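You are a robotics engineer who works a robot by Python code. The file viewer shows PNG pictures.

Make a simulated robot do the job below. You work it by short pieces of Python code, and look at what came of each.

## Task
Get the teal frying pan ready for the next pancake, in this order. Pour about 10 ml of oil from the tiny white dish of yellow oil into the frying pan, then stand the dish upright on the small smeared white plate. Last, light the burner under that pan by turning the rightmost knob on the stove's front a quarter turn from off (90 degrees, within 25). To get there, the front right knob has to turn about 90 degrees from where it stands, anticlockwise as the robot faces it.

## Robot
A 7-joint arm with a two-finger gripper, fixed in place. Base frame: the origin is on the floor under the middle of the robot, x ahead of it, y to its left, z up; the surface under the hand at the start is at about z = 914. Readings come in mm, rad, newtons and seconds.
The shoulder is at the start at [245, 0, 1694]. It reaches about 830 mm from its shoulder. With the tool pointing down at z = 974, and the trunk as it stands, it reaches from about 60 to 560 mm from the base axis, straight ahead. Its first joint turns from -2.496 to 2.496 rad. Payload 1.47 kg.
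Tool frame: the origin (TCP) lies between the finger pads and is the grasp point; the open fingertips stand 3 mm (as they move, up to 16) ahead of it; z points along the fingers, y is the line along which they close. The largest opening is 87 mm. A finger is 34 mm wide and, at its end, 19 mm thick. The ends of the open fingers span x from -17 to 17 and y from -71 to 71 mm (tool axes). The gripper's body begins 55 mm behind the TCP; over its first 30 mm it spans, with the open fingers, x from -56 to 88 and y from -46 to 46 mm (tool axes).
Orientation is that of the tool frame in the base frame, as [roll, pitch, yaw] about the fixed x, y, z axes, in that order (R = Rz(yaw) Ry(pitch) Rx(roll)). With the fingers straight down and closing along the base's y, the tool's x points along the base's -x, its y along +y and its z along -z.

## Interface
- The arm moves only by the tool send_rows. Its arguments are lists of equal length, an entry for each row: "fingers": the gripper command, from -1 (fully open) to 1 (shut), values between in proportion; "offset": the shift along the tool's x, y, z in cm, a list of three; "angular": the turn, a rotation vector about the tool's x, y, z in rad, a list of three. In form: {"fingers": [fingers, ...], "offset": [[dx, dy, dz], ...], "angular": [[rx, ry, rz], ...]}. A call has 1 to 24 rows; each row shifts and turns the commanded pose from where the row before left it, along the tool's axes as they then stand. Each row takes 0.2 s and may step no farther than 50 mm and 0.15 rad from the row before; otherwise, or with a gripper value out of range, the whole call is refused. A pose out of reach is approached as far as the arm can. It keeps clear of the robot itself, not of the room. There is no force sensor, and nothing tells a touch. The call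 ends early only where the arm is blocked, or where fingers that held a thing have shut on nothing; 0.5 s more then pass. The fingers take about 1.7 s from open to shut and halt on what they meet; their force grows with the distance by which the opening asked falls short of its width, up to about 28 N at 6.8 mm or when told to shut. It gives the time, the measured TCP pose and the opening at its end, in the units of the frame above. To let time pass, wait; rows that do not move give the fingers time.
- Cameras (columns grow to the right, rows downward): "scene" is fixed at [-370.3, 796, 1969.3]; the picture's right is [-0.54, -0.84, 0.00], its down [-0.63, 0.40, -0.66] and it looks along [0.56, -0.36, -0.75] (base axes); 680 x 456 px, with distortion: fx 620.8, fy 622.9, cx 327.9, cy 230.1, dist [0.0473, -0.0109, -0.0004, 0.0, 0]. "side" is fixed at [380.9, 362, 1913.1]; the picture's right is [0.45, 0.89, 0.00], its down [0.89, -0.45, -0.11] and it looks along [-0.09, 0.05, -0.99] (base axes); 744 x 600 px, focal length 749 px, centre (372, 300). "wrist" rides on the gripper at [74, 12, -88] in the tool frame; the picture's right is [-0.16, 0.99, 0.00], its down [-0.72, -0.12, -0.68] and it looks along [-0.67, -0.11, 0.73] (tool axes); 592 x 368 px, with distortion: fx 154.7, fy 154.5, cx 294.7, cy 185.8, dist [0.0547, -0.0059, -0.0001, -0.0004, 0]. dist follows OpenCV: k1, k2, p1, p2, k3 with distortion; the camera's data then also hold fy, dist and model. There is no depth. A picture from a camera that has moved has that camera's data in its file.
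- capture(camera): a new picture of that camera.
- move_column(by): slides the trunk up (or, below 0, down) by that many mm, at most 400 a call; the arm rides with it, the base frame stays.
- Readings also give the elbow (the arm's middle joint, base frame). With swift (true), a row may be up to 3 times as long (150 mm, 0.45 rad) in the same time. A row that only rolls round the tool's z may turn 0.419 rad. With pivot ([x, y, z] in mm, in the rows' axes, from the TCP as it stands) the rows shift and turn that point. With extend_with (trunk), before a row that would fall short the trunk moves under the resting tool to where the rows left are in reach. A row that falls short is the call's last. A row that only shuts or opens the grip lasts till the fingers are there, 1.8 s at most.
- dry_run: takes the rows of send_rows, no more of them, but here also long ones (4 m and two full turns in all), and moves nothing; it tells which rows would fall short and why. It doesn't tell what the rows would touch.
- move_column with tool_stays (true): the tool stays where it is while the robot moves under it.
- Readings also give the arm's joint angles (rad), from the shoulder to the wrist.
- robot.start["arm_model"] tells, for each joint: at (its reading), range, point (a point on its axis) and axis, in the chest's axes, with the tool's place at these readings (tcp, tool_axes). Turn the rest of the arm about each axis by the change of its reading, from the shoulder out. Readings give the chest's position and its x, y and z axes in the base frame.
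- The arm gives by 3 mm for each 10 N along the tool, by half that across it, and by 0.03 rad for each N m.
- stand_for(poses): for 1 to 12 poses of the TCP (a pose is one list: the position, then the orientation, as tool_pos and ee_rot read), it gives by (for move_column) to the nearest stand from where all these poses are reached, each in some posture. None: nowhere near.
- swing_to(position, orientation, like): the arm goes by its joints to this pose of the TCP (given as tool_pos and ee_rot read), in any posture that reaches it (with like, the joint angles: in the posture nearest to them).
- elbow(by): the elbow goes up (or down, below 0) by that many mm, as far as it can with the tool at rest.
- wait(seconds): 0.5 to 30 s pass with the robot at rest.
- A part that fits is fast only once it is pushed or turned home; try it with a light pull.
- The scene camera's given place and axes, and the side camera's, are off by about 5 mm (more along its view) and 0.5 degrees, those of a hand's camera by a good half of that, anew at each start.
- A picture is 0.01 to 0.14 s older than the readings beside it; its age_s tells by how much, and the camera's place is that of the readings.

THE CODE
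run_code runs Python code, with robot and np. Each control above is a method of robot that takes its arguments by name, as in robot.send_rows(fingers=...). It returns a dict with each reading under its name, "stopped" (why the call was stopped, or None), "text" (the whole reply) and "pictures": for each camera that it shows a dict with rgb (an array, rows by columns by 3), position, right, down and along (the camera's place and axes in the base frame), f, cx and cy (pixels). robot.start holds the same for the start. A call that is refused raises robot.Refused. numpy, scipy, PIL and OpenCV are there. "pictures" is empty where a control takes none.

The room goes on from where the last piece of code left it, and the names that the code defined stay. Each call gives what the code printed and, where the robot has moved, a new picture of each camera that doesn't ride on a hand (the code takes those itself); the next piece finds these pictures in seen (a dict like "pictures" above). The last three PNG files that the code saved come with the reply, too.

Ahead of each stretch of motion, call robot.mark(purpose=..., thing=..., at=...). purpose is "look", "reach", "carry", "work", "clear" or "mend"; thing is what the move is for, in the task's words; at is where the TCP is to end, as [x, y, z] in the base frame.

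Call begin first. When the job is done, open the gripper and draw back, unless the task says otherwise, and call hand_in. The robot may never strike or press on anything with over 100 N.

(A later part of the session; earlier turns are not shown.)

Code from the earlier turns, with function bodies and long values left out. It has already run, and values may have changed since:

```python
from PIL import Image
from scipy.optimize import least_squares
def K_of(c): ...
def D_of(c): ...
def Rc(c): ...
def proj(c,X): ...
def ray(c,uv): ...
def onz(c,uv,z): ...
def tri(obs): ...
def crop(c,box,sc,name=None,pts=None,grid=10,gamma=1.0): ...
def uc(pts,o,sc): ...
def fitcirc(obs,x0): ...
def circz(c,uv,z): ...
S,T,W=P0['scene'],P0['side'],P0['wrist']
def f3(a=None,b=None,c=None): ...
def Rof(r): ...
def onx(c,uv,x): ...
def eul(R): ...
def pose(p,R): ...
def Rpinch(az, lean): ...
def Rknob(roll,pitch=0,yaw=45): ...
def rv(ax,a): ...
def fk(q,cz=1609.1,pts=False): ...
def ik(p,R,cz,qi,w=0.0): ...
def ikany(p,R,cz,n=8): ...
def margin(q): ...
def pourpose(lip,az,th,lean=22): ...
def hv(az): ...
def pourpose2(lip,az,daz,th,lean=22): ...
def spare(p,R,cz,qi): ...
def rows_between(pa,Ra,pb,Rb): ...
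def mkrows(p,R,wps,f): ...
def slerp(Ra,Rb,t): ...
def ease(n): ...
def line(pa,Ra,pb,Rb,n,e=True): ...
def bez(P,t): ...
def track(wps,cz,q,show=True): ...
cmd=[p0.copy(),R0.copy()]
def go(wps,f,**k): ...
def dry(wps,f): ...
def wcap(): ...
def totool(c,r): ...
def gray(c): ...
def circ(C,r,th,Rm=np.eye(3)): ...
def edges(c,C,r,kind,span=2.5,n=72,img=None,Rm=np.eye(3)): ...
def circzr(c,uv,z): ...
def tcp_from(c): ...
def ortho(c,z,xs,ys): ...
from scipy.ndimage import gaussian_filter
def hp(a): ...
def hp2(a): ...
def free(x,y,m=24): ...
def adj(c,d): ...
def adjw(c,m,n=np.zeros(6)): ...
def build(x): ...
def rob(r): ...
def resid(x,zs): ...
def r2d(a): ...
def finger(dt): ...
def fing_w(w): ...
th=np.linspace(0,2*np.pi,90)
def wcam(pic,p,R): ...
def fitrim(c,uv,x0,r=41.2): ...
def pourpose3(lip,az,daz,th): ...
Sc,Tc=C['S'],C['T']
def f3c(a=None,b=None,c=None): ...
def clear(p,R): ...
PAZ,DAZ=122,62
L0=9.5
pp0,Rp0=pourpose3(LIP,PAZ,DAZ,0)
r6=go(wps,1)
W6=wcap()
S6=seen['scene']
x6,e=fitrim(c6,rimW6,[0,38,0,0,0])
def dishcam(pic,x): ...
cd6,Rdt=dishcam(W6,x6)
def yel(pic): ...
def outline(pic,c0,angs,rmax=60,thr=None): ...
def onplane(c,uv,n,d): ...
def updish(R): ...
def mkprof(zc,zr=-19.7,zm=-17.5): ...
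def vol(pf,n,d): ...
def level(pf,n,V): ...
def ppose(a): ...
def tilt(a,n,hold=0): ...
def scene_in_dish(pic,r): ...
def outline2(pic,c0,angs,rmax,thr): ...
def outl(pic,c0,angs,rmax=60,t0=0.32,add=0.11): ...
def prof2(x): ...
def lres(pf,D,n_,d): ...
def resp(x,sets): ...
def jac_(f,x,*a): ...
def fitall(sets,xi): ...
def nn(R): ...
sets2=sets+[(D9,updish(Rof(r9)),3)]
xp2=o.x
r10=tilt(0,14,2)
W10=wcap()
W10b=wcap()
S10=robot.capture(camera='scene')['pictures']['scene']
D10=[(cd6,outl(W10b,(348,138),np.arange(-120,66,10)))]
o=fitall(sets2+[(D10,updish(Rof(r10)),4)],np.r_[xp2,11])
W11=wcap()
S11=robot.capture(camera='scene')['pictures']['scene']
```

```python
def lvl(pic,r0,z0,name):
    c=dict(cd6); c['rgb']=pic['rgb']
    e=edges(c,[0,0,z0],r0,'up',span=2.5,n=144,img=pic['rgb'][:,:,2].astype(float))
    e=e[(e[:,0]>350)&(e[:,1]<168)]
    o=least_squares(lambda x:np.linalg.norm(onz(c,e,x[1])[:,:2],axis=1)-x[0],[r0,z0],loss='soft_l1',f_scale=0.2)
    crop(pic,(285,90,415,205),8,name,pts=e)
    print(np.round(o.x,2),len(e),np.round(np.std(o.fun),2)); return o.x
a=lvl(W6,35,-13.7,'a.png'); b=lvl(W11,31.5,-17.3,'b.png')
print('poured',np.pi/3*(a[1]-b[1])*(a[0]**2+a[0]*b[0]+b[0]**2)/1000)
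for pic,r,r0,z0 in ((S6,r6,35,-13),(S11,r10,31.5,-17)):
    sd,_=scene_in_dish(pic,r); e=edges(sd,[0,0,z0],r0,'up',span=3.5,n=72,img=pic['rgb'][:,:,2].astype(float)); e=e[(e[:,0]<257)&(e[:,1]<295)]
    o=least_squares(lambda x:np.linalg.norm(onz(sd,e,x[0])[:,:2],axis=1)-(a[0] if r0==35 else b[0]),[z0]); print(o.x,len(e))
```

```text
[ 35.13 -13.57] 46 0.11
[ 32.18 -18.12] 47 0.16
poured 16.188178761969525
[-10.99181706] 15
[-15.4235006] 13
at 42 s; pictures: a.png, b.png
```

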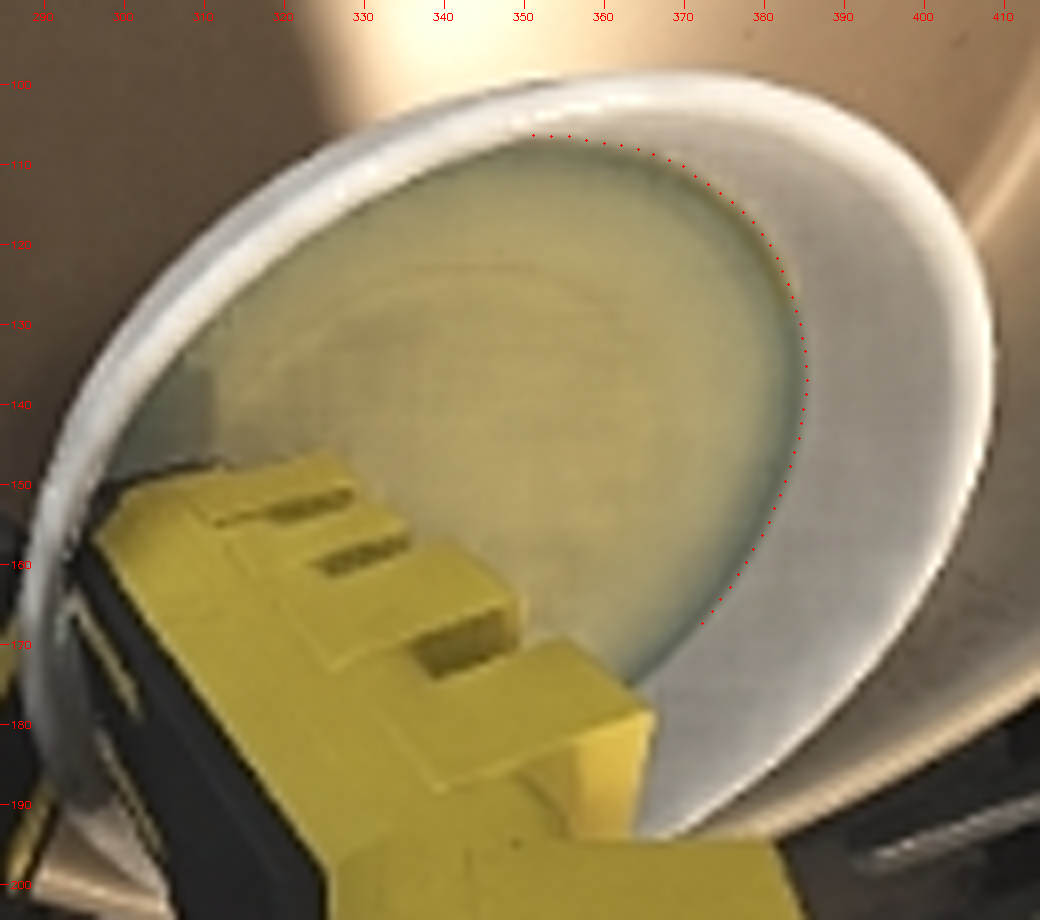

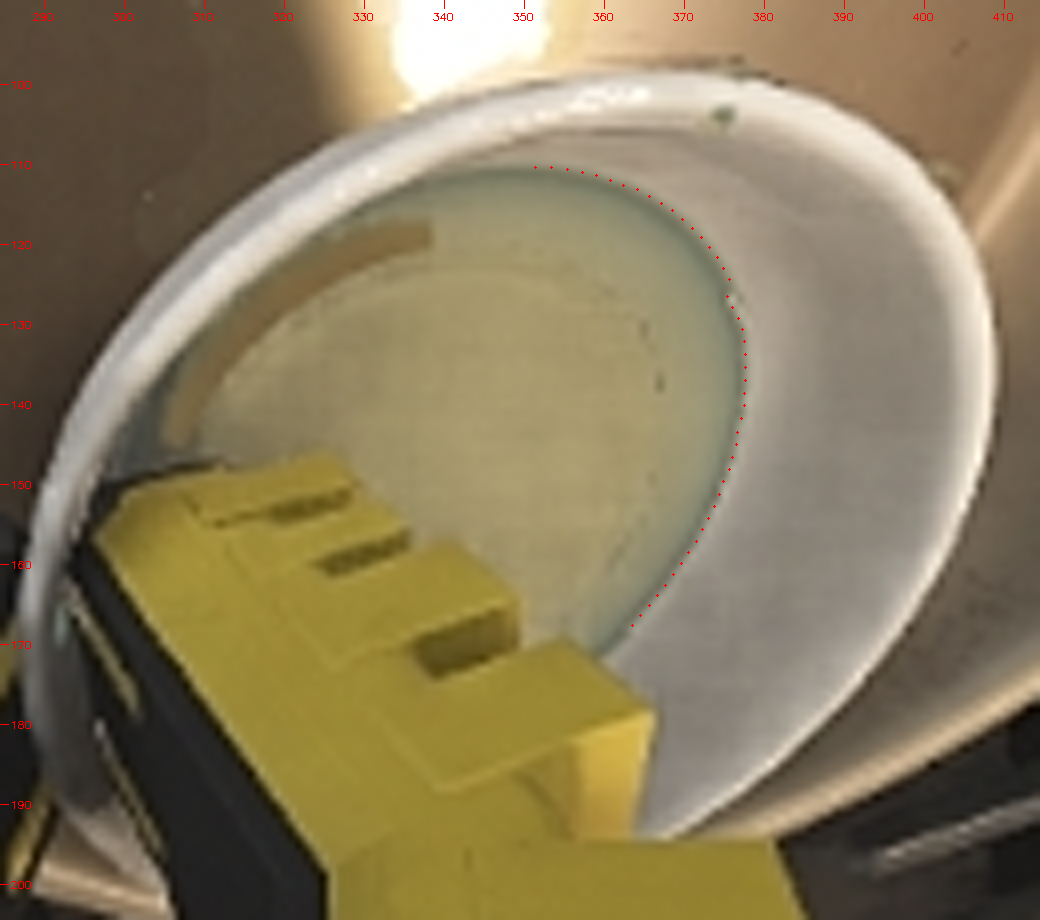

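```python
PL=np.array([440.5,342.4,920.6])
def placepose(az,dz=0,off=8):
    R=Rpinch(az,L0); Ct=Rpinch(90,L0).T@x6[:3]
    return PL+off*hv(az-15)+[0,0,29.5+dz]-R@Ct,R
q10=np.array(r10['joint angles'])
for up in (0,60,90):
  for az in (90,122):
    pe,Re=placepose(az,12); ps=cmd[0]+[0,0,up]
    mid=[[320,470,1065],[430,400,1075],[pe[0],pe[1]+20,1020]] if up==0 else [[360,450,ps[2]-10],[440,385,1060],[pe[0],pe[1]+10,1005]]
    wps=[(bez([ps]+mid+[pe],t),Rpinch(PAZ+(az-PAZ)*t,L0)) for t in ease(22)]
    q=q10;es=[];ms=[]
    for pp,R in wps:
        q,e=ik(pp,R,1309+up,q,w=1); es.append(e);ms.append(margin(q))
    print(up,az,np.round(pe),'clear',round(min(clear(*w_) for w_ in wps)),'err',round(max(es),1),'margin',round(min(ms),2),np.round(q,2))
    if up==0: print('   ',dry(wps,1))
```

```text
0 90 [444. 312. 961.] clear 14 err 34.7 margin 0.0 [-0.6   0.14 -0.62  0.45 -1.17 -0.66  0.42]
    would fall short: row 9, 10, 11, 12, 13, 14, 15 (row 9: joint 3, 6 at its end (1 is at the shoulder); short by 11.0 mm and 0.017 rad; another posture of the arm reaches the last pose; with extend_with the robot looks for a place from which the rows are in reach)
0 122 [460. 318. 961.] clear 14 err 28.8 margin 0.0 [-0.37  0.16 -0.63  0.38 -1.04 -0.68 -0.04]
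    would fall short: row 9, 10, 11, 12, 13, 14, 15, 16 (row 9: joint 3, 6 at its end (1 is at the shoulder); short by 4.0 mm and 0.0 rad; another posture of the arm reaches the last pose; with extend_with the robot looks for a place from which the rows are in reach)
60 90 [444. 312. 961.] clear 43 err 0.0 margin 0.0 [-0.47  0.09 -0.59  0.4  -1.04 -0.59  0.47]
60 122 [460. 318. 961.] clear 42 err 0.0 margin 0.0 [-0.29  0.12 -0.58  0.33 -0.91 -0.61  0.01]
90 90 [444. 312. 961.] clear 58 err 0.0 margin 0.0 [-0.39  0.07 -0.57  0.37 -0.98 -0.55  0.51]
90 122 [460. 318. 961.] clear 57 err 0.1 margin 0.0 [-0.22  0.11 -0.56  0.29 -0.86 -0.57  0.04]
at 42 s; pictures: scene, side
```

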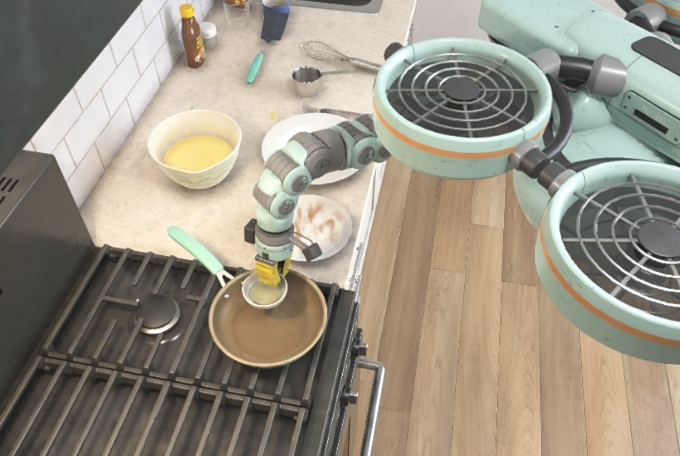

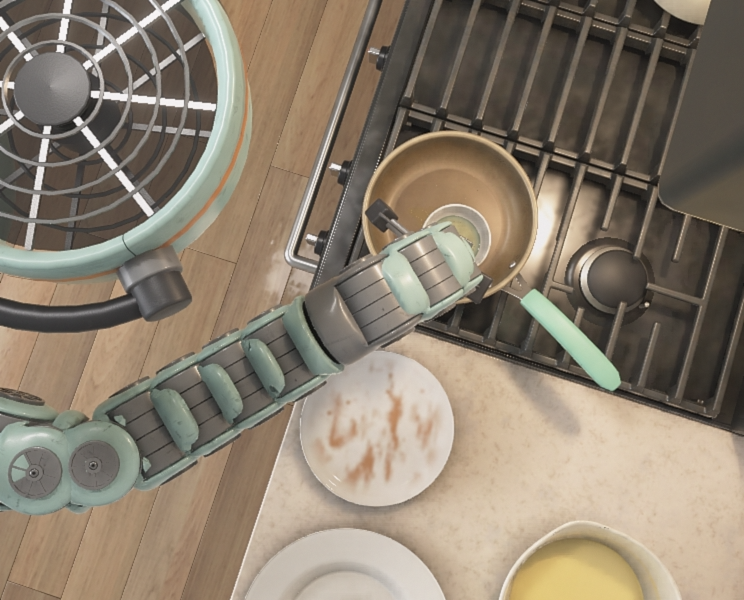

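```python
PLAZ=122
robot.mark(purpose='carry',thing='tiny white dish to the small smeared white plate',at=[float(v) for v in placepose(PLAZ)[0]])
r12=robot.move_column(by=90); print(r12['text'])
cmd[0]=cmd[0]+[0,0,90]
pe,Re=placepose(PLAZ,10); ps=cmd[0].copy()
for mid in ([[370,465,ps[2]-25],[450,395,1035],[pe[0],pe[1]+15,995]],[[380,480,ps[2]-30],[470,410,1020],[pe[0]+5,pe[1]+25,985]]):
    wps=[(bez([ps]+mid+[pe],t),Rpinch(PLAZ,L0)) for t in ease(22)]
    d=dry(wps+[placepose(PLAZ,-1)],1); cl=min(clear(*w_) for w_ in wps); print(cl,d)
    if d.startswith('every') and cl>18:
        r13=go(wps,1); W13=wcap(); crop(W13,(0,0,592,368),2,'a.png',grid=50,pts=proj(cd6,circ([0,0,0],41.2,th))); break
```

```text
time_s: 44.1
tool_pos: [300.0, 498.5, 1118.8]
ee_rot: [2.976, -0.002, -2.586]
width: 0.0
joint angles: [-0.789, 0.48, -0.419, 0.084, -0.016, -0.557, 1.058]
elbow: [327.2, 307.4, 1325.5]
trunk travel left (down, up): [-774.0, 466.0]
chest position: [0.2, -0.5, 1399.8]
chest axes: [[1.0, 0.0, -0.0001], [0.0, 1.0, -0.0001], [0.0001, 0.0001, 1.0]]
43.06332826915239 every row is in reach
time_s: 49.2
tool_pos: [460.0, 319.2, 958.1]
ee_rot: [2.971, 0.0, -2.582]
width: 0.0
joint angles: [-0.333, 0.127, -0.483, 0.323, -0.726, -0.592, 0.049]
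elbow: [345.5, 194.5, 1170.0]
joints allow a turn about the tool's z of: [2.967, -3.491]
trunk travel left (down, up): [-774.0, 466.0]
chest position: [-0.6, 0.1, 1398.3]
chest axes: [[1.0, 0.0, -0.0001], [0.0, 1.0, -0.0001], [0.0001, 0.0001, 1.0]] | stopped None
err [ 0.1  0.9 -0.8] [0.004 0.003 0.001]
at 50 s; pictures: scene, side, a.png
```

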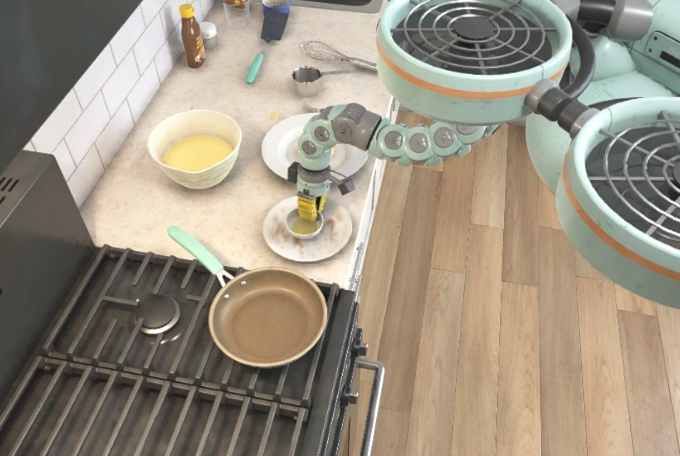

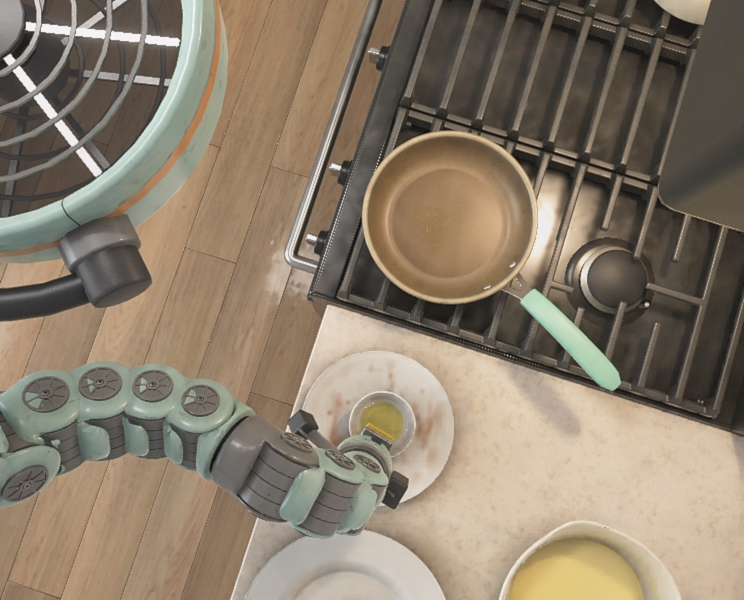

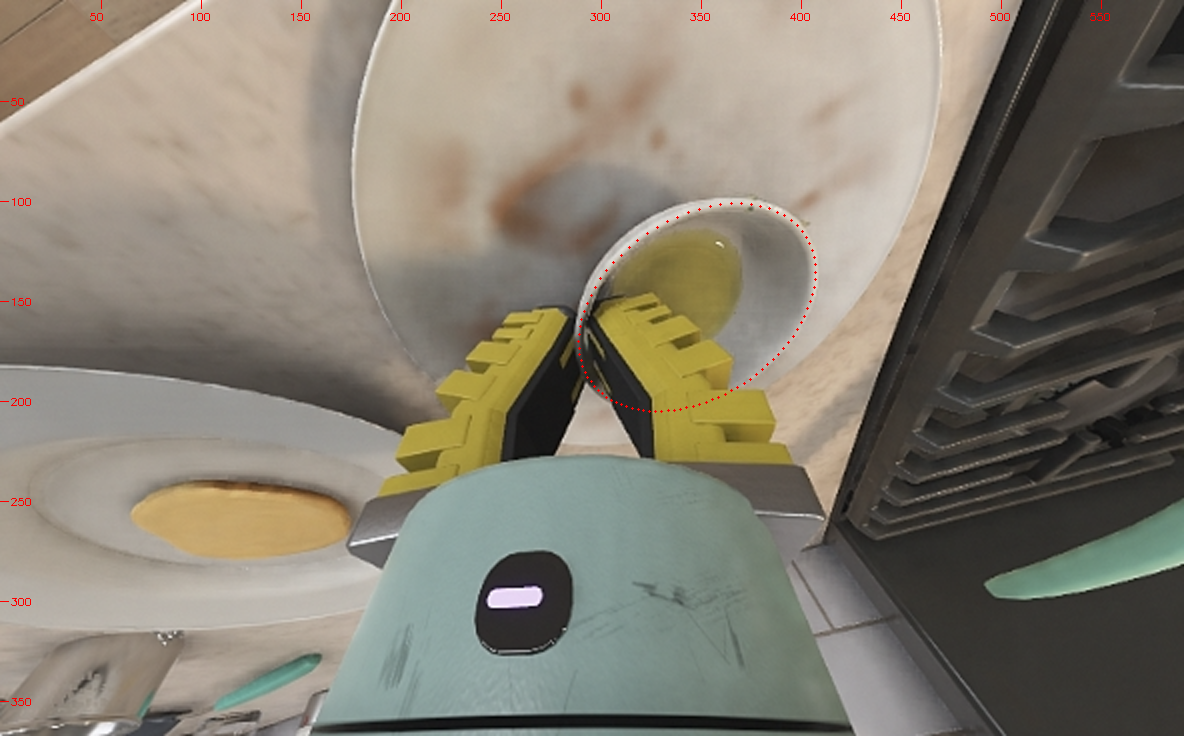

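```python
c13=wcam(W13,cmd[0],Rof(r13))
for a,b in (((163,893),(578/2-.25,96/2-.25)),((220,862),(657/2-.25,137/2-.25)),((178,985),(505/2,210/2))):
    print(tri([(Tc,uc(a,(275,115),3)),(c13,np.array(b))]))
print('dish bottom',cmd[0][2]+x6[2]-29.5)
T13=seen['side']
crop(T13,(350,120,550,320),5,'a.png',grid=20)
d=T13['rgb'].astype(float)/T13['rgb'][0:100,420:640].mean((0,1))-T['rgb'].astype(float)/T['rgb'][0:100,420:640].mean((0,1))
Image.fromarray(np.clip(128+300*gaussian_filter(d,(0.7,0.7,0)),0,255).astype(np.uint8)[100:520,280:640]).resize((1080,1260),Image.BICUBIC).save('b.png')
```

```text
(array([394.92313634, 295.07533092, 918.29572755]), [array([-0.3, -0.3]), array([-0.1,  1.3])])
(array([394.04305132, 323.54475947, 917.99830595]), [array([-0.3, -0.5]), array([-0.4,  1.5])])
(array([434.75345081, 282.03893303, 908.80842106]), [array([-0.2,  0.2]), array([ 0.5, -0.1])])
dish bottom 930.6
at 50 s; pictures: a.png, b.png
```

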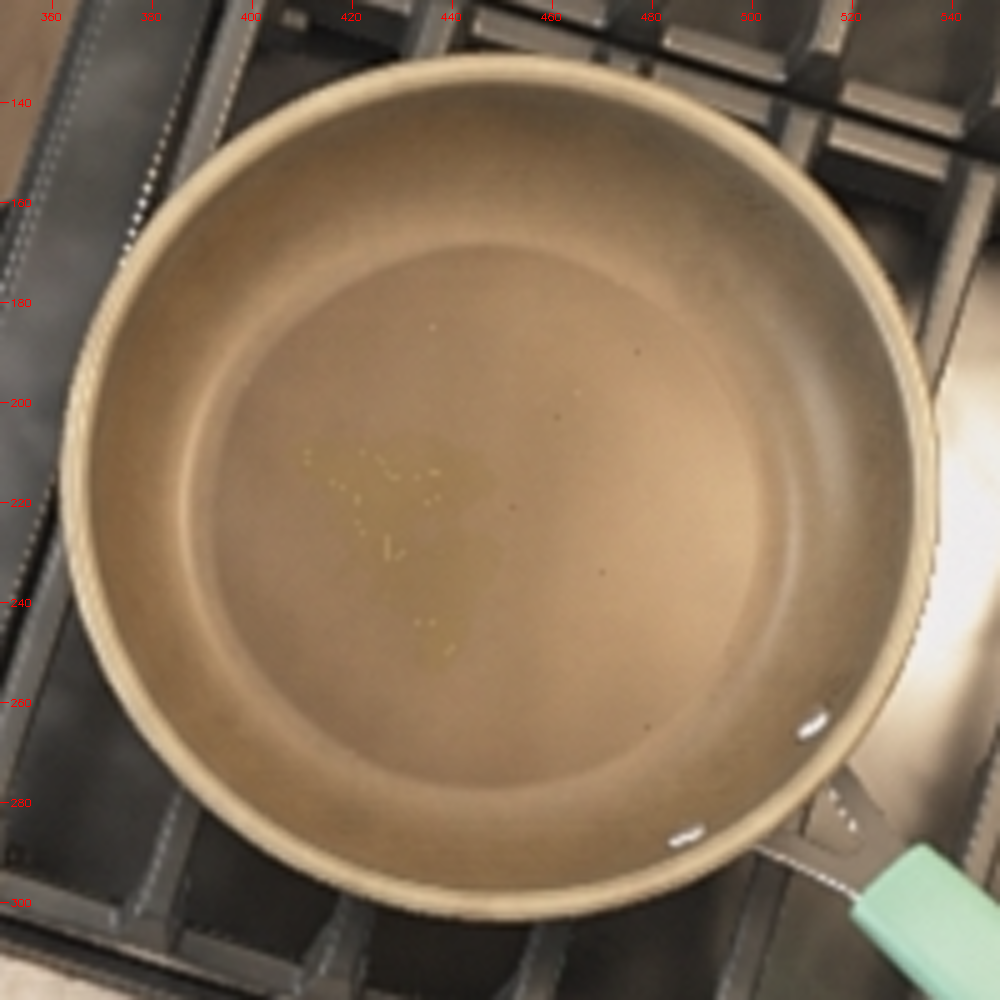

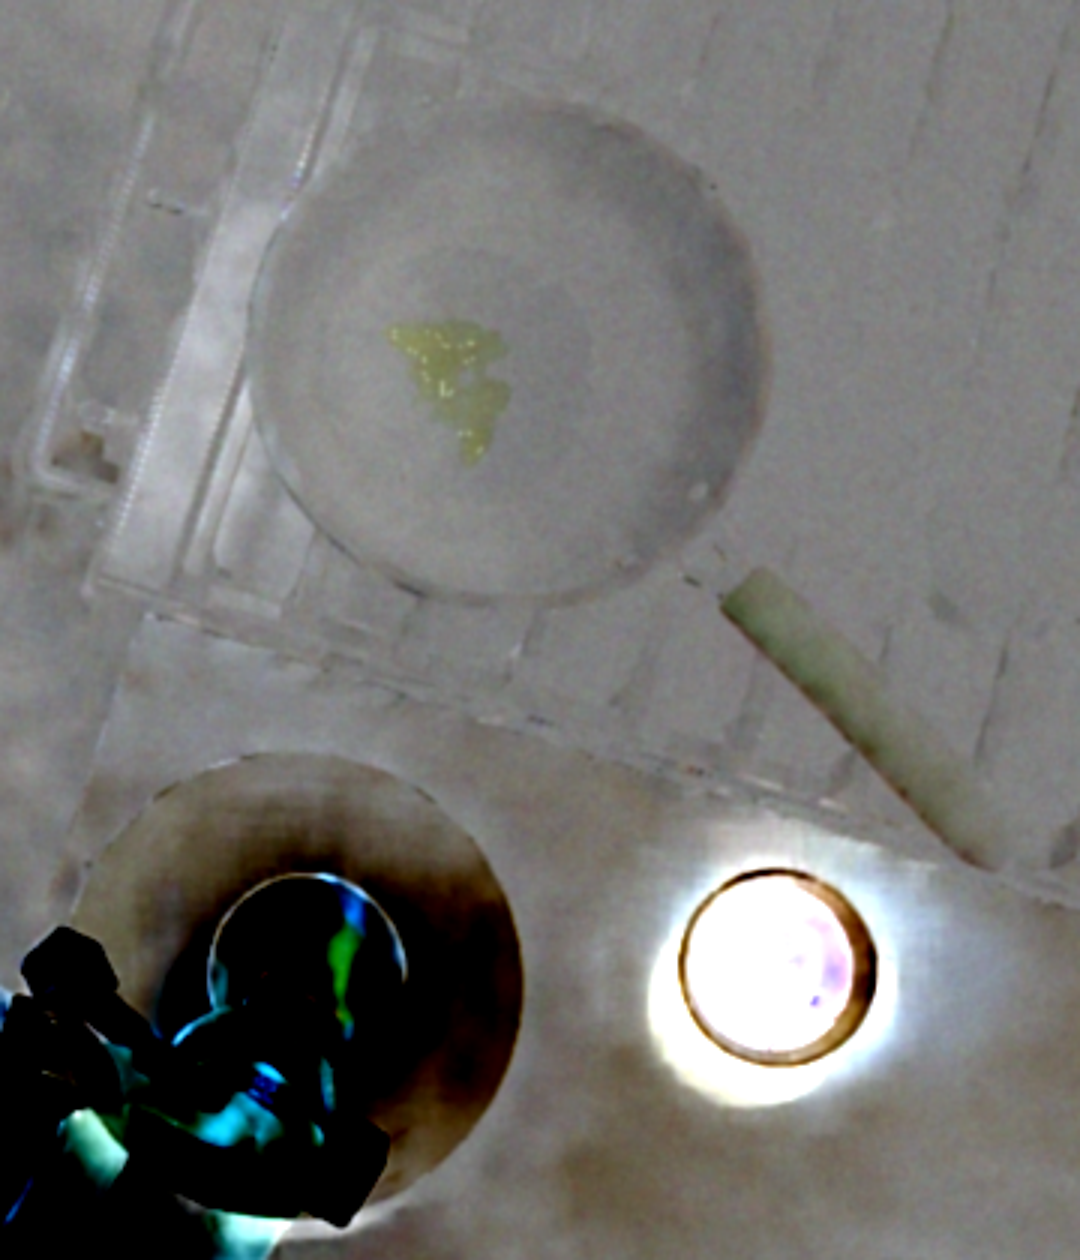

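```python
pe,Re=placepose(PLAZ,-1)
wps=line(cmd[0],cmd[1],pe,Re,5)
r14=go(wps,1)
W14=wcap()
robot.mark(purpose='clear',thing='tiny white dish',at=[float(v) for v in pe+[0,0,40]])
r15=go([wps[-1]],0.5)
W15=wcap()
crop(W14,(240,70,440,220),5,'a.png',pts=proj(cd6,circ([0,0,0],41.2,th)))
crop(W15,(240,70,440,220),5,'b.png',pts=proj(cd6,circ([0,0,0],41.2,th)))
```

```text
time_s: 51.4
tool_pos: [459.8, 318.3, 949.2]
ee_rot: [2.973, 0.001, -2.586]
width: 0.0
joint angles: [-0.318, 0.124, -0.478, 0.311, -0.71, -0.579, 0.059]
elbow: [346.1, 191.3, 1167.1]
joints allow a turn about the tool's z of: [2.793, -3.142]
trunk travel left (down, up): [-774.0, 466.0]
chest position: [-0.4, 0.2, 1398.4]
chest axes: [[1.0, 0.0, 0.0002], [0.0, 1.0, 0.0], [-0.0002, 0.0, 1.0]] | stopped None
err [-0.1 -0.   1.3] [ 0.003  0.001 -0.003]
time_s: 52.6
tool_pos: [460.6, 317.9, 947.7]
ee_rot: [2.97, -0.002, -2.584]
width: 23.7
joint angles: [-0.314, 0.126, -0.476, 0.309, -0.705, -0.578, 0.059]
elbow: [347.2, 191.1, 1168.3]
joints allow a turn about the tool's z of: [2.793, -3.142]
trunk travel left (down, up): [-774.0, 466.0]
chest position: [-0.5, 0.2, 1398.3]
chest axes: [[1.0, 0.0, 0.0], [0.0, 1.0, 0.0], [0.0, 0.0, 1.0]] | stopped None
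err [ 0.7 -0.4 -0.2] [ 0.004  0.005 -0.001]
at 53 s; pictures: scene, side, a.png, b.png
```

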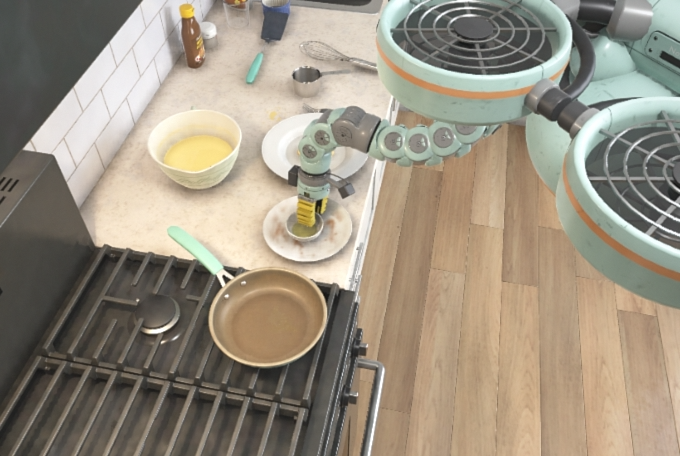

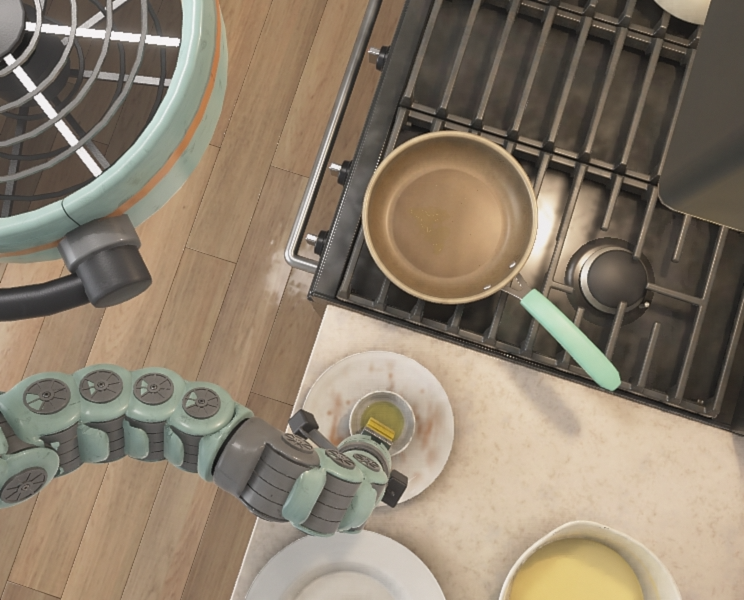

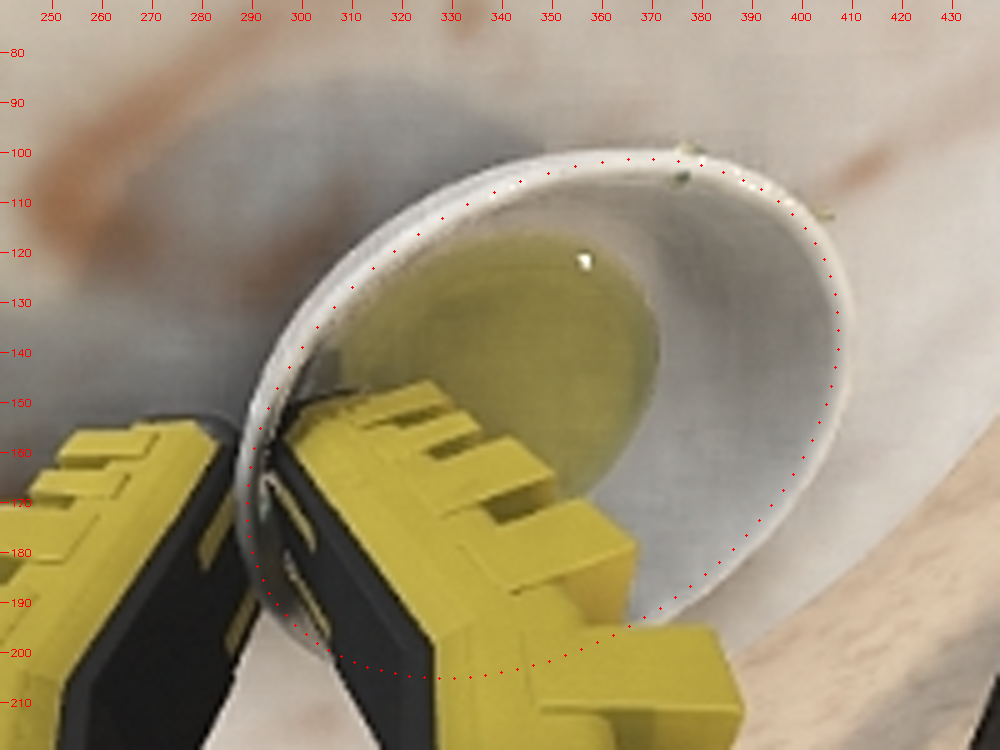

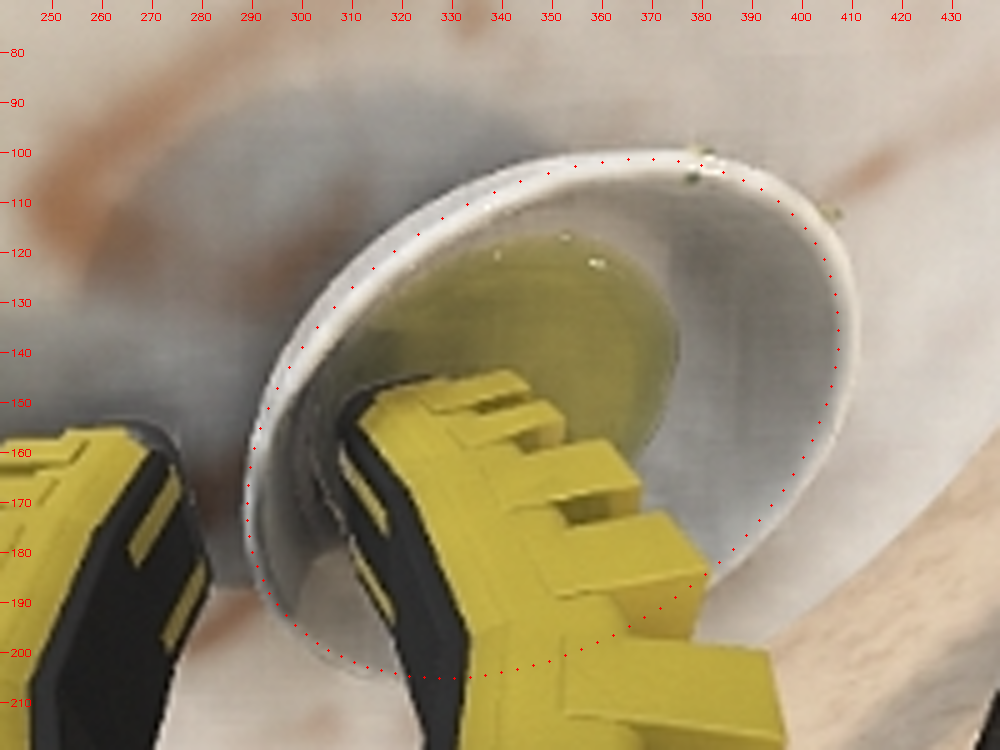

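```python
def kk(a,b): 
    X,r=tri([(Sc,uc(a,(335,300),9)),(Tc,uc(b,(275,140),7))]); return X,r
k1=kk((290,408),(226,675))[0]; k1b=kk((218,405),(295,700))[0]; k2=kk((203,845),(390,180))[0]
print(k1,k1b,k2)
e=onz(Tc,[(327,306),(253,530),(307,297),(406,0)],914); print(np.degrees(np.arctan2(*(e[1]-e[0])[1::-1])),np.degrees(np.arctan2(*(e[2]-e[3])[1::-1])),np.degrees(np.arctan2(*(k1-k2)[1::-1])))
N=hv(45); RG=hv(-45)
d=ray(Sc,uc((278,500),(335,300),9))[0]; t=((k1-5.5*RG-Sc['position'])@RG)/(d@RG); print('bar bottom',Sc['position']+t*d)
b=onz(Tc,uc([(322,635),(276,790)],(275,140),7),832); print('base',b,b.mean(0),np.linalg.norm(b[0]-b[1]))
KN=np.r_[(k1+k1b)[:2]/2,832]; print(KN)
qk=np.array([-1.85,0.08,-0.39,0.22,-2.35,-0.5,1.8])
for cz in (1200,1170,1140,1110):
    for back in (5,60):
        q,e=ik(KN-back*N,Rknob(180),cz,qk,w=1); L=fk(q,cz,True)[2]; print(cz,back,round(e,1),np.round(q,2),'min r',round(np.hypot(L[:,0],L[:,1]).min()))
import warnings; warnings.filterwarnings('ignore')
print(robot.stand_for(poses=[pose(KN-5*N,Rknob(180+d,0.2)) for d in (0,-45,-90)]+[pose(KN-60*N,Rknob(180,0.2))])['text'])
q15=np.array(r15['joint angles'])
DOWN=250
qe,e=ik(KN-55*N+[0,0,DOWN],Rknob(180),1399,qk,w=1)
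qa,e=ik(cmd[0]+[0,0,50],cmd[1],1399,q15,w=1)
for t in np.linspace(0,1,9):
    pp,R=fk(qa+(qe-qa)*t,1399); print(np.round(pp),np.round(R[:,2],2),np.round(R[:,0],2))
```

```text
[156.53833775 375.01184299 853.46982306] [167.43141111 386.23857444 849.84936917] [ 78.51868437 452.43239489 853.32491276]
-44.91583892925131 -44.89680925369877 -44.77917028140031
bar bottom [152.63931409 378.89099392 821.86558139]
base [[153.78347486 397.58298444 832.        ]
 [178.92927763 374.18089026 832.        ]] [166.35637624 385.88193735 832.        ] 34.350682806147475
[161.98487443 380.62520872 832.        ]
1200 5 0.0 [-1.84  0.13 -0.31  0.14 -2.19 -0.54  2.02] min r 140
1200 60 0.0 [-1.99  0.14 -0.33  0.12 -2.11 -0.61  2.05] min r 110
1170 5 0.0 [-1.81  0.1  -0.36  0.2  -2.31 -0.51  1.87] min r 127
1170 60 0.0 [-1.93  0.11 -0.38  0.17 -2.29 -0.58  1.9 ] min r 98
1140 5 0.0 [-1.82  0.08 -0.4   0.25 -2.38 -0.48  1.75] min r 117
1140 60 0.0 [-1.93  0.09 -0.43  0.22 -2.39 -0.55  1.78] min r 87
1110 5 0.0 [-1.84  0.07 -0.44  0.29 -2.43 -0.46  1.64] min r 108
1110 60 0.0 [-1.95  0.08 -0.46  0.26 -2.47 -0.53  1.67] min r 79
by: -300.0
[460. 318. 998.] [-0.09  0.14 -0.99] [-0.85 -0.53  0.  ]
[419. 312. 976.] [ 0.02 -0.06 -1.  ] [-0.87 -0.49  0.02]
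[389. 305. 967.] [ 0.19 -0.21 -0.96] [-0.88 -0.47 -0.07]
[365. 303. 969.] [ 0.42 -0.26 -0.87] [-0.84 -0.49 -0.25]
[340. 308. 981.] [ 0.64 -0.21 -0.74] [-0.71 -0.52 -0.47]
[ 309.  322. 1002.] [ 0.82 -0.05 -0.58] [-0.52 -0.51 -0.69]
[ 263.  337. 1027.] [ 0.9   0.19 -0.39] [-0.28 -0.42 -0.86]
[ 201.  347. 1055.] [ 0.87  0.46 -0.19] [-0.09 -0.24 -0.97]
[ 123.  342. 1082.] [ 0.71  0.71 -0.  ] [-0. -0. -1.]
at 53 s; pictures: scene, side
```

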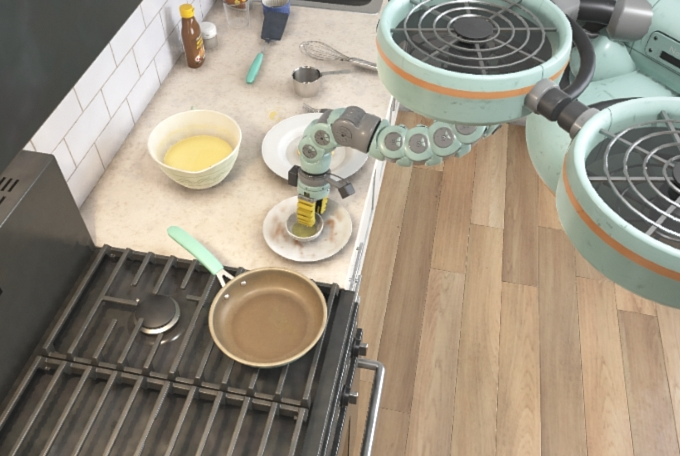

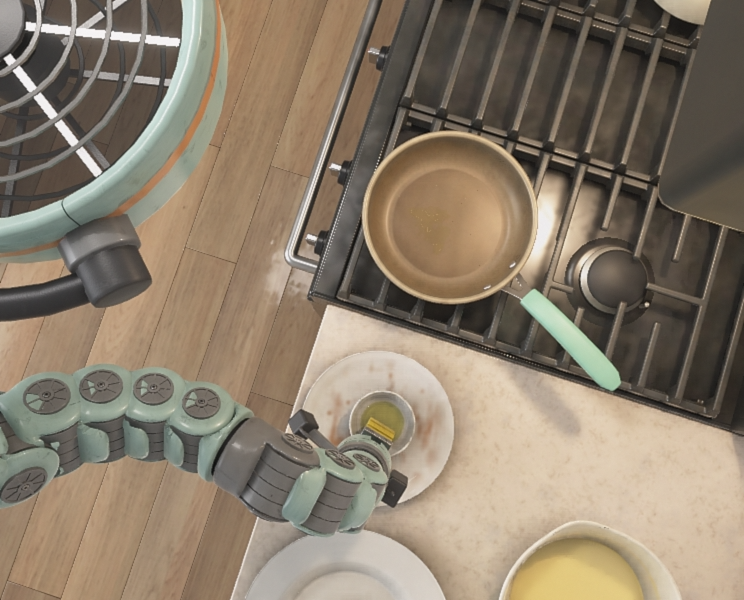

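```python
KN[2]=836; DOWN=240
top=KN-55*N+[0,0,DOWN]; Rk=Rknob(180)
lift=cmd[0]-cmd[1][:,2]*90
def path_a():
    return [(bez([cmd[0],lift,[400,300,1040],[250,300,1050],top],t),slerp(cmd[1],Rk,np.clip((t-0.08)/0.92,0,1)**1.2)) for t in ease(23)]
wps=path_a()
print(dry(wps,0.3))
q=track(wps,1399,q15)
print(max(np.linalg.norm(a) for a in mkrows(cmd[0],cmd[1],wps,0.3)['angular']))
```

```text
would fall short: row 12 (row 12: joint 3, 4 at its end (1 is at the shoulder); short by 8.0 mm and 0.035 rad; another posture of the arm reaches the last pose; with extend_with the robot looks for a place from which the rows are in reach)
[460. 318. 950.] 0.0 [-0.32  0.13 -0.48  0.31 -0.71 -0.58  0.06] 0.3
[460. 317. 955.] 0.0 [-0.32  0.13 -0.49  0.32 -0.73 -0.59  0.05] 0.28
[460. 316. 963.] 0.0 [-0.33  0.13 -0.5   0.33 -0.76 -0.6   0.03] 0.25
[459. 315. 973.] 0.0 [-0.34  0.12 -0.51  0.34 -0.8  -0.61  0.01] 0.21
[457. 313. 984.] 0.0 [-0.4   0.11 -0.54  0.37 -0.87 -0.61 -0.05] 0.18
[452. 311. 995.] 0.0 [-0.48  0.1  -0.56  0.41 -0.95 -0.61 -0.11] 0.14
[ 445.  309. 1005.] 0.0 [-0.6   0.08 -0.58  0.46 -1.03 -0.59 -0.18] 0.1
[ 433.  308. 1015.] 0.0 [-0.75  0.06 -0.6   0.51 -1.08 -0.57 -0.23] 0.07
[ 419.  306. 1023.] 0.0 [-0.93  0.05 -0.6   0.56 -1.1  -0.54 -0.26] 0.05
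[ 400.  305. 1030.] 0.0 [-1.15  0.03 -0.6   0.6  -1.11 -0.5  -0.24] 0.05
[ 378.  305. 1036.] 0.0 [-1.38  0.   -0.59  0.63 -1.11 -0.45 -0.15] 0.06
[ 353.  305. 1041.] 0.0 [-1.61 -0.02 -0.58  0.64 -1.15 -0.4   0.02] 0.01
[ 325.  307. 1045.] 0.0 [-1.8  -0.04 -0.57  0.63 -1.28 -0.35  0.28] 0.05
[ 296.  309. 1049.] 0.0 [-1.95 -0.06 -0.53  0.6  -1.48 -0.32  0.61] 0.17
[ 267.  312. 1053.] 0.0 [-2.04 -0.05 -0.48  0.56 -1.68 -0.34  0.93] 0.29
[ 238.  316. 1057.] 0.0 [-2.1  -0.04 -0.43  0.51 -1.84 -0.37  1.18] 0.36
[ 211.  320. 1061.] 0.0 [-2.13 -0.02 -0.39  0.46 -1.95 -0.41  1.36] 0.33
[ 186.  325. 1065.] 0.0 [-2.15  0.01 -0.35  0.4  -2.02 -0.45  1.49] 0.31
[ 164.  330. 1068.] 0.0 [-2.16  0.04 -0.33  0.36 -2.06 -0.49  1.59] 0.3
[ 147.  334. 1071.] 0.0 [-2.17  0.07 -0.3   0.31 -2.07 -0.52  1.65] 0.29
[ 134.  338. 1074.] 0.0 [-2.18  0.09 -0.29  0.28 -2.07 -0.55  1.71] 0.28
[ 126.  341. 1075.] 0.0 [-2.19  0.11 -0.28  0.25 -2.07 -0.56  1.74] 0.27
[ 123.  342. 1076.] 0.0 [-2.2   0.11 -0.27  0.24 -2.06 -0.57  1.75] 0.27
0.11684558530620945
at 53 s; pictures: scene, side
```

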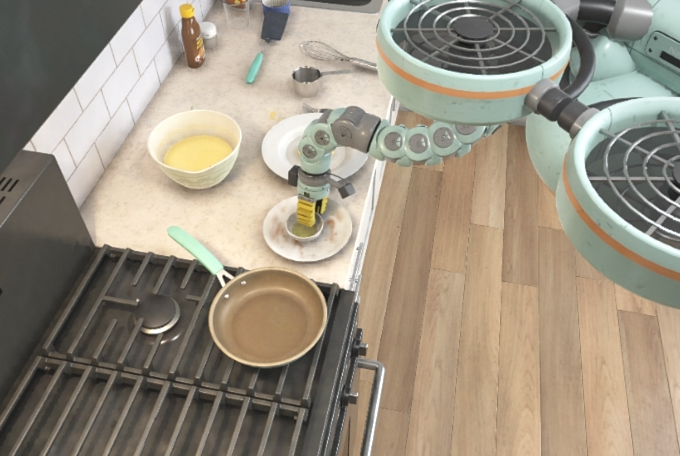

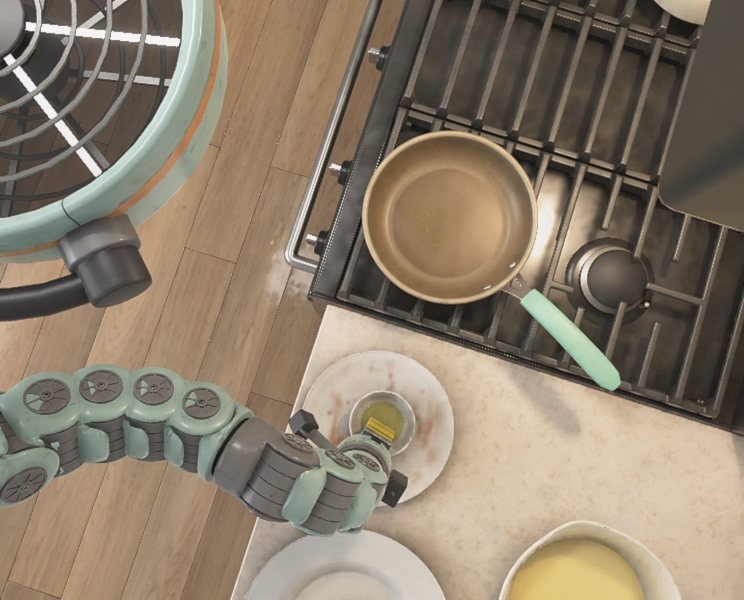

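```python
wps=[(bez([cmd[0],lift,[410,320,990],[270,325,1010],top],t),slerp(cmd[1],Rk,np.clip((t-0.08)/0.92,0,1)**1.2)) for t in ease(21)]
extra=[(top+50*N,Rk),(top+50*N,Rknob(135)),(top+50*N,Rknob(85))]
print(dry(wps+extra,0.3))
hand=np.array([(x,y,15) for x in(-17,17) for y in(-42,42)]+[(95,y,z) for y in(-5,30) for z in (-70,-105)])
q=q15
for pp,R in wps:
    q,e=ik(pp,R,1399,q,w=1); X=hand@R.T+pp; print(np.round(pp),round(margin(q),2),np.round(X[X[:,2].argmin()]))
print(max(np.linalg.norm(a) for a in mkrows(cmd[0],cmd[1],wps,0.3)['angular']))
```

```text
every row is in reach
[460. 318. 950.] 0.3 [495. 294. 928.]
[460. 317. 956.] 0.27 [495. 293. 935.]
[460. 316. 965.] 0.24 [495. 292. 943.]
[459. 315. 975.] 0.21 [466. 273. 953.]
[456. 314. 984.] 0.18 [464. 273. 962.]
[450. 314. 992.] 0.14 [459. 273. 968.]
[441. 314. 998.] 0.11 [452. 275. 973.]
[ 427.  315. 1003.] 0.09 [440. 277. 976.]
[ 409.  316. 1006.] 0.08 [425. 280. 978.]
[ 387.  318. 1008.] 0.09 [406. 284. 980.]
[ 361.  320. 1011.] 0.11 [383. 288. 983.]
[ 332.  323. 1015.] 0.13 [356. 293. 987.]
[ 300.  325. 1020.] 0.22 [217. 249. 984.]
[ 268.  328. 1027.] 0.35 [189. 255. 977.]
[ 236.  331. 1035.] 0.45 [163. 261. 973.]
[ 205.  333. 1044.] 0.44 [139. 267. 972.]
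[ 178.  336. 1053.] 0.4 [118. 274. 973.]
[ 155.  338. 1062.] 0.36 [101. 280. 975.]
[ 138.  340. 1069.] 0.34 [ 88. 284. 978.]
[ 127.  341. 1074.] 0.32 [ 80. 288. 980.]
[ 123.  342. 1076.] 0.32 [ 77. 289. 981.]
0.1278680453218249
at 53 s; pictures: scene, side
```

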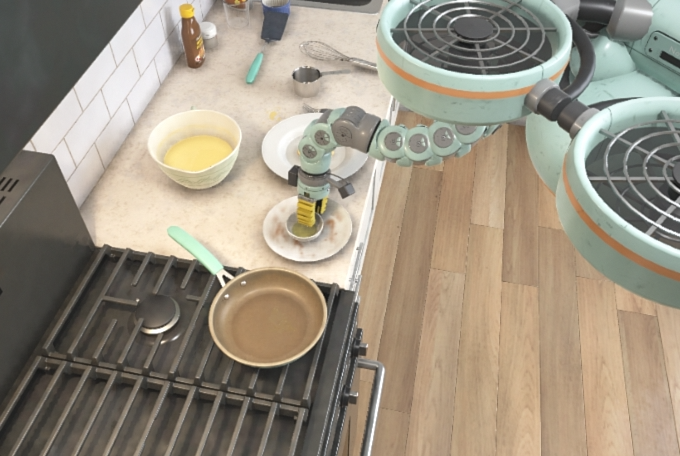

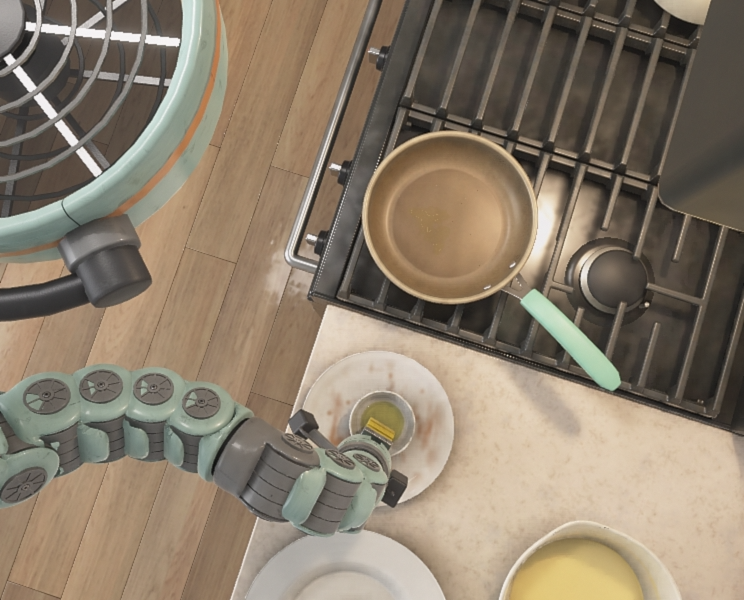

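```python
robot.mark(purpose='reach',thing='rightmost knob on the stove front',at=[float(v) for v in KN-8*N])
r16=go(wps,[0.5]*7+[0.4]+[0.3]*13)
W16=wcap(); crop(W16,(0,0,592,368),2,'a.png',grid=50)
print(np.round(fk(np.array(r16['joint angles']),1399-DOWN,True)[2]))
```

```text
time_s: 57.5
tool_pos: [121.2, 342.0, 1076.0]
ee_rot: [1.559, 1.568, 2.341]
width: 32.4
joint angles: [-2.138, 0.112, -0.3, 0.236, -2.121, -0.567, 1.77]
elbow: [73.0, 66.5, 1106.5]
joints allow a turn about the tool's z of: [1.222, -4.887]
trunk travel left (down, up): [-774.0, 466.0]
chest position: [-0.5, 0.2, 1398.2]
chest axes: [[1.0, 0.0, -0.0001], [0.0, 1.0, 0.0001], [0.0001, -0.0001, 1.0]] | stopped None
err [-1.9  0.3  0. ] [ 0.002  0.002 -0.003]
[[ 246.   -0. 1244.]
 [ 246.   -0. 1159.]
 [ 243.    4. 1112.]
 [ 237.   13. 1066.]
 [ 229.   26. 1022.]
 [ 209.   31.  980.]
 [ 180.   28.  943.]
 [ 146.   33.  911.]
 [ 109.   47.  886.]
 [  71.   69.  868.]
 [  35.   97.  859.]
 [  -2.  125.  850.]
 [ -17.  169.  842.]
 [  -6.  214.  837.]
 [  37.  256.  837.]
 [ 124.  343.  837.]]
at 58 s; pictures: scene, side, a.png
```

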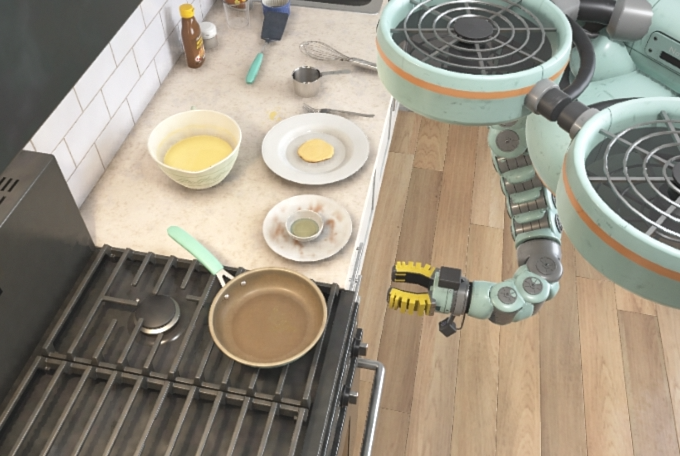

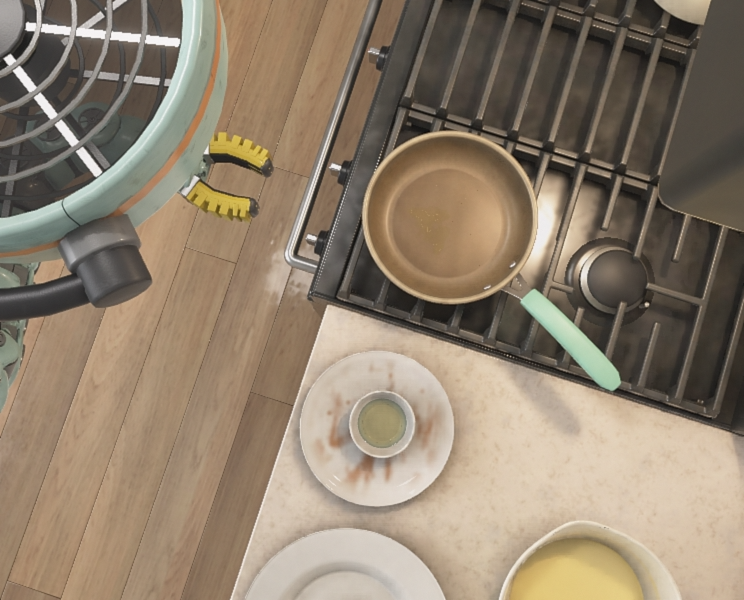

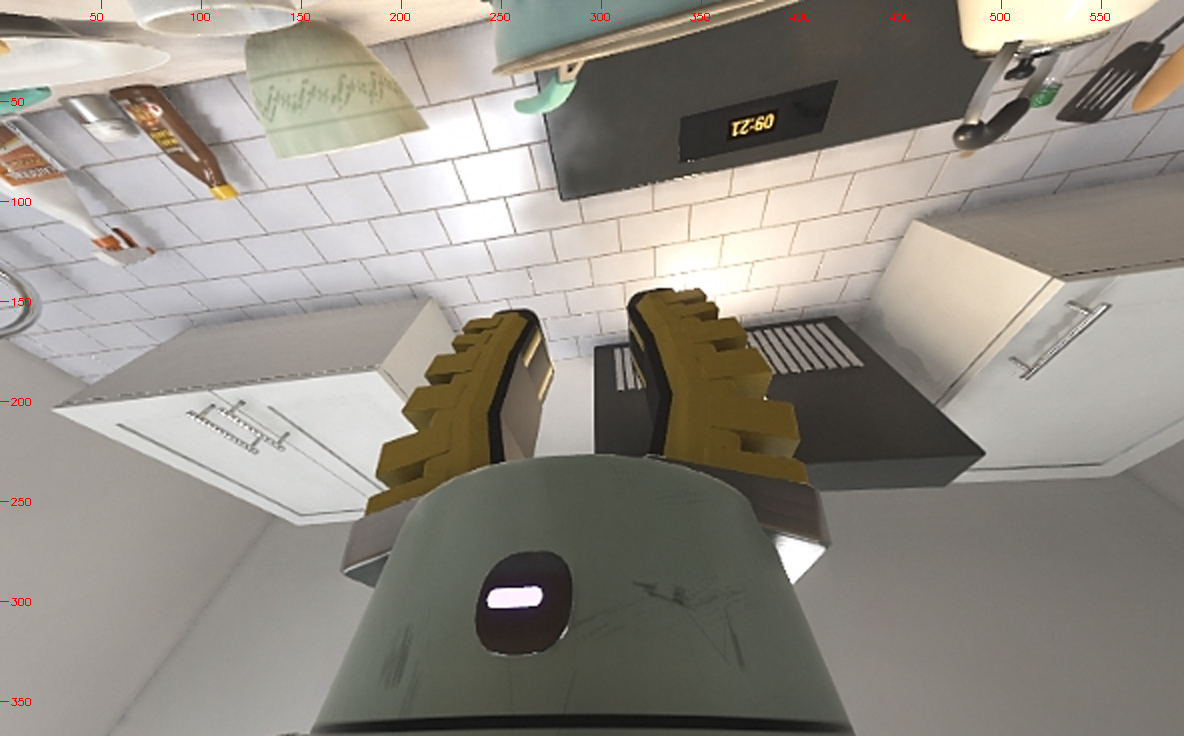

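```python
T16=seen['side'];S16=seen['scene']
r17=robot.move_column(by=-DOWN); print(r17['text'])
cmd[0]=cmd[0]-[0,0,DOWN]
W17=wcap(); crop(W17,(0,0,592,368),2,'a.png',grid=50,gamma=0.7)
crop(W17,(240,75,350,175),10,'b.png',gamma=0.6)
T17=robot.capture(camera='side')['pictures']['side']; crop(T17,(210,170,360,290),7,'c.png',gamma=0.7)
```

```text
time_s: 61.1
tool_pos: [123.2, 343.6, 835.6]
ee_rot: [1.781, 1.566, 2.562]
width: 32.4
joint angles: [-2.101, 0.108, -0.318, 0.23, -2.157, -0.564, 1.782]
elbow: [72.2, 68.9, 870.5]
trunk travel left (down, up): [-534.0, 706.0]
chest position: [-0.2, -1.1, 1160.2]
chest axes: [[1.0, 0.0, 0.0001], [0.0, 1.0, 0.0001], [-0.0001, -0.0001, 1.0]]
at 61 s; pictures: scene, side, a.png, b.png, c.png
```

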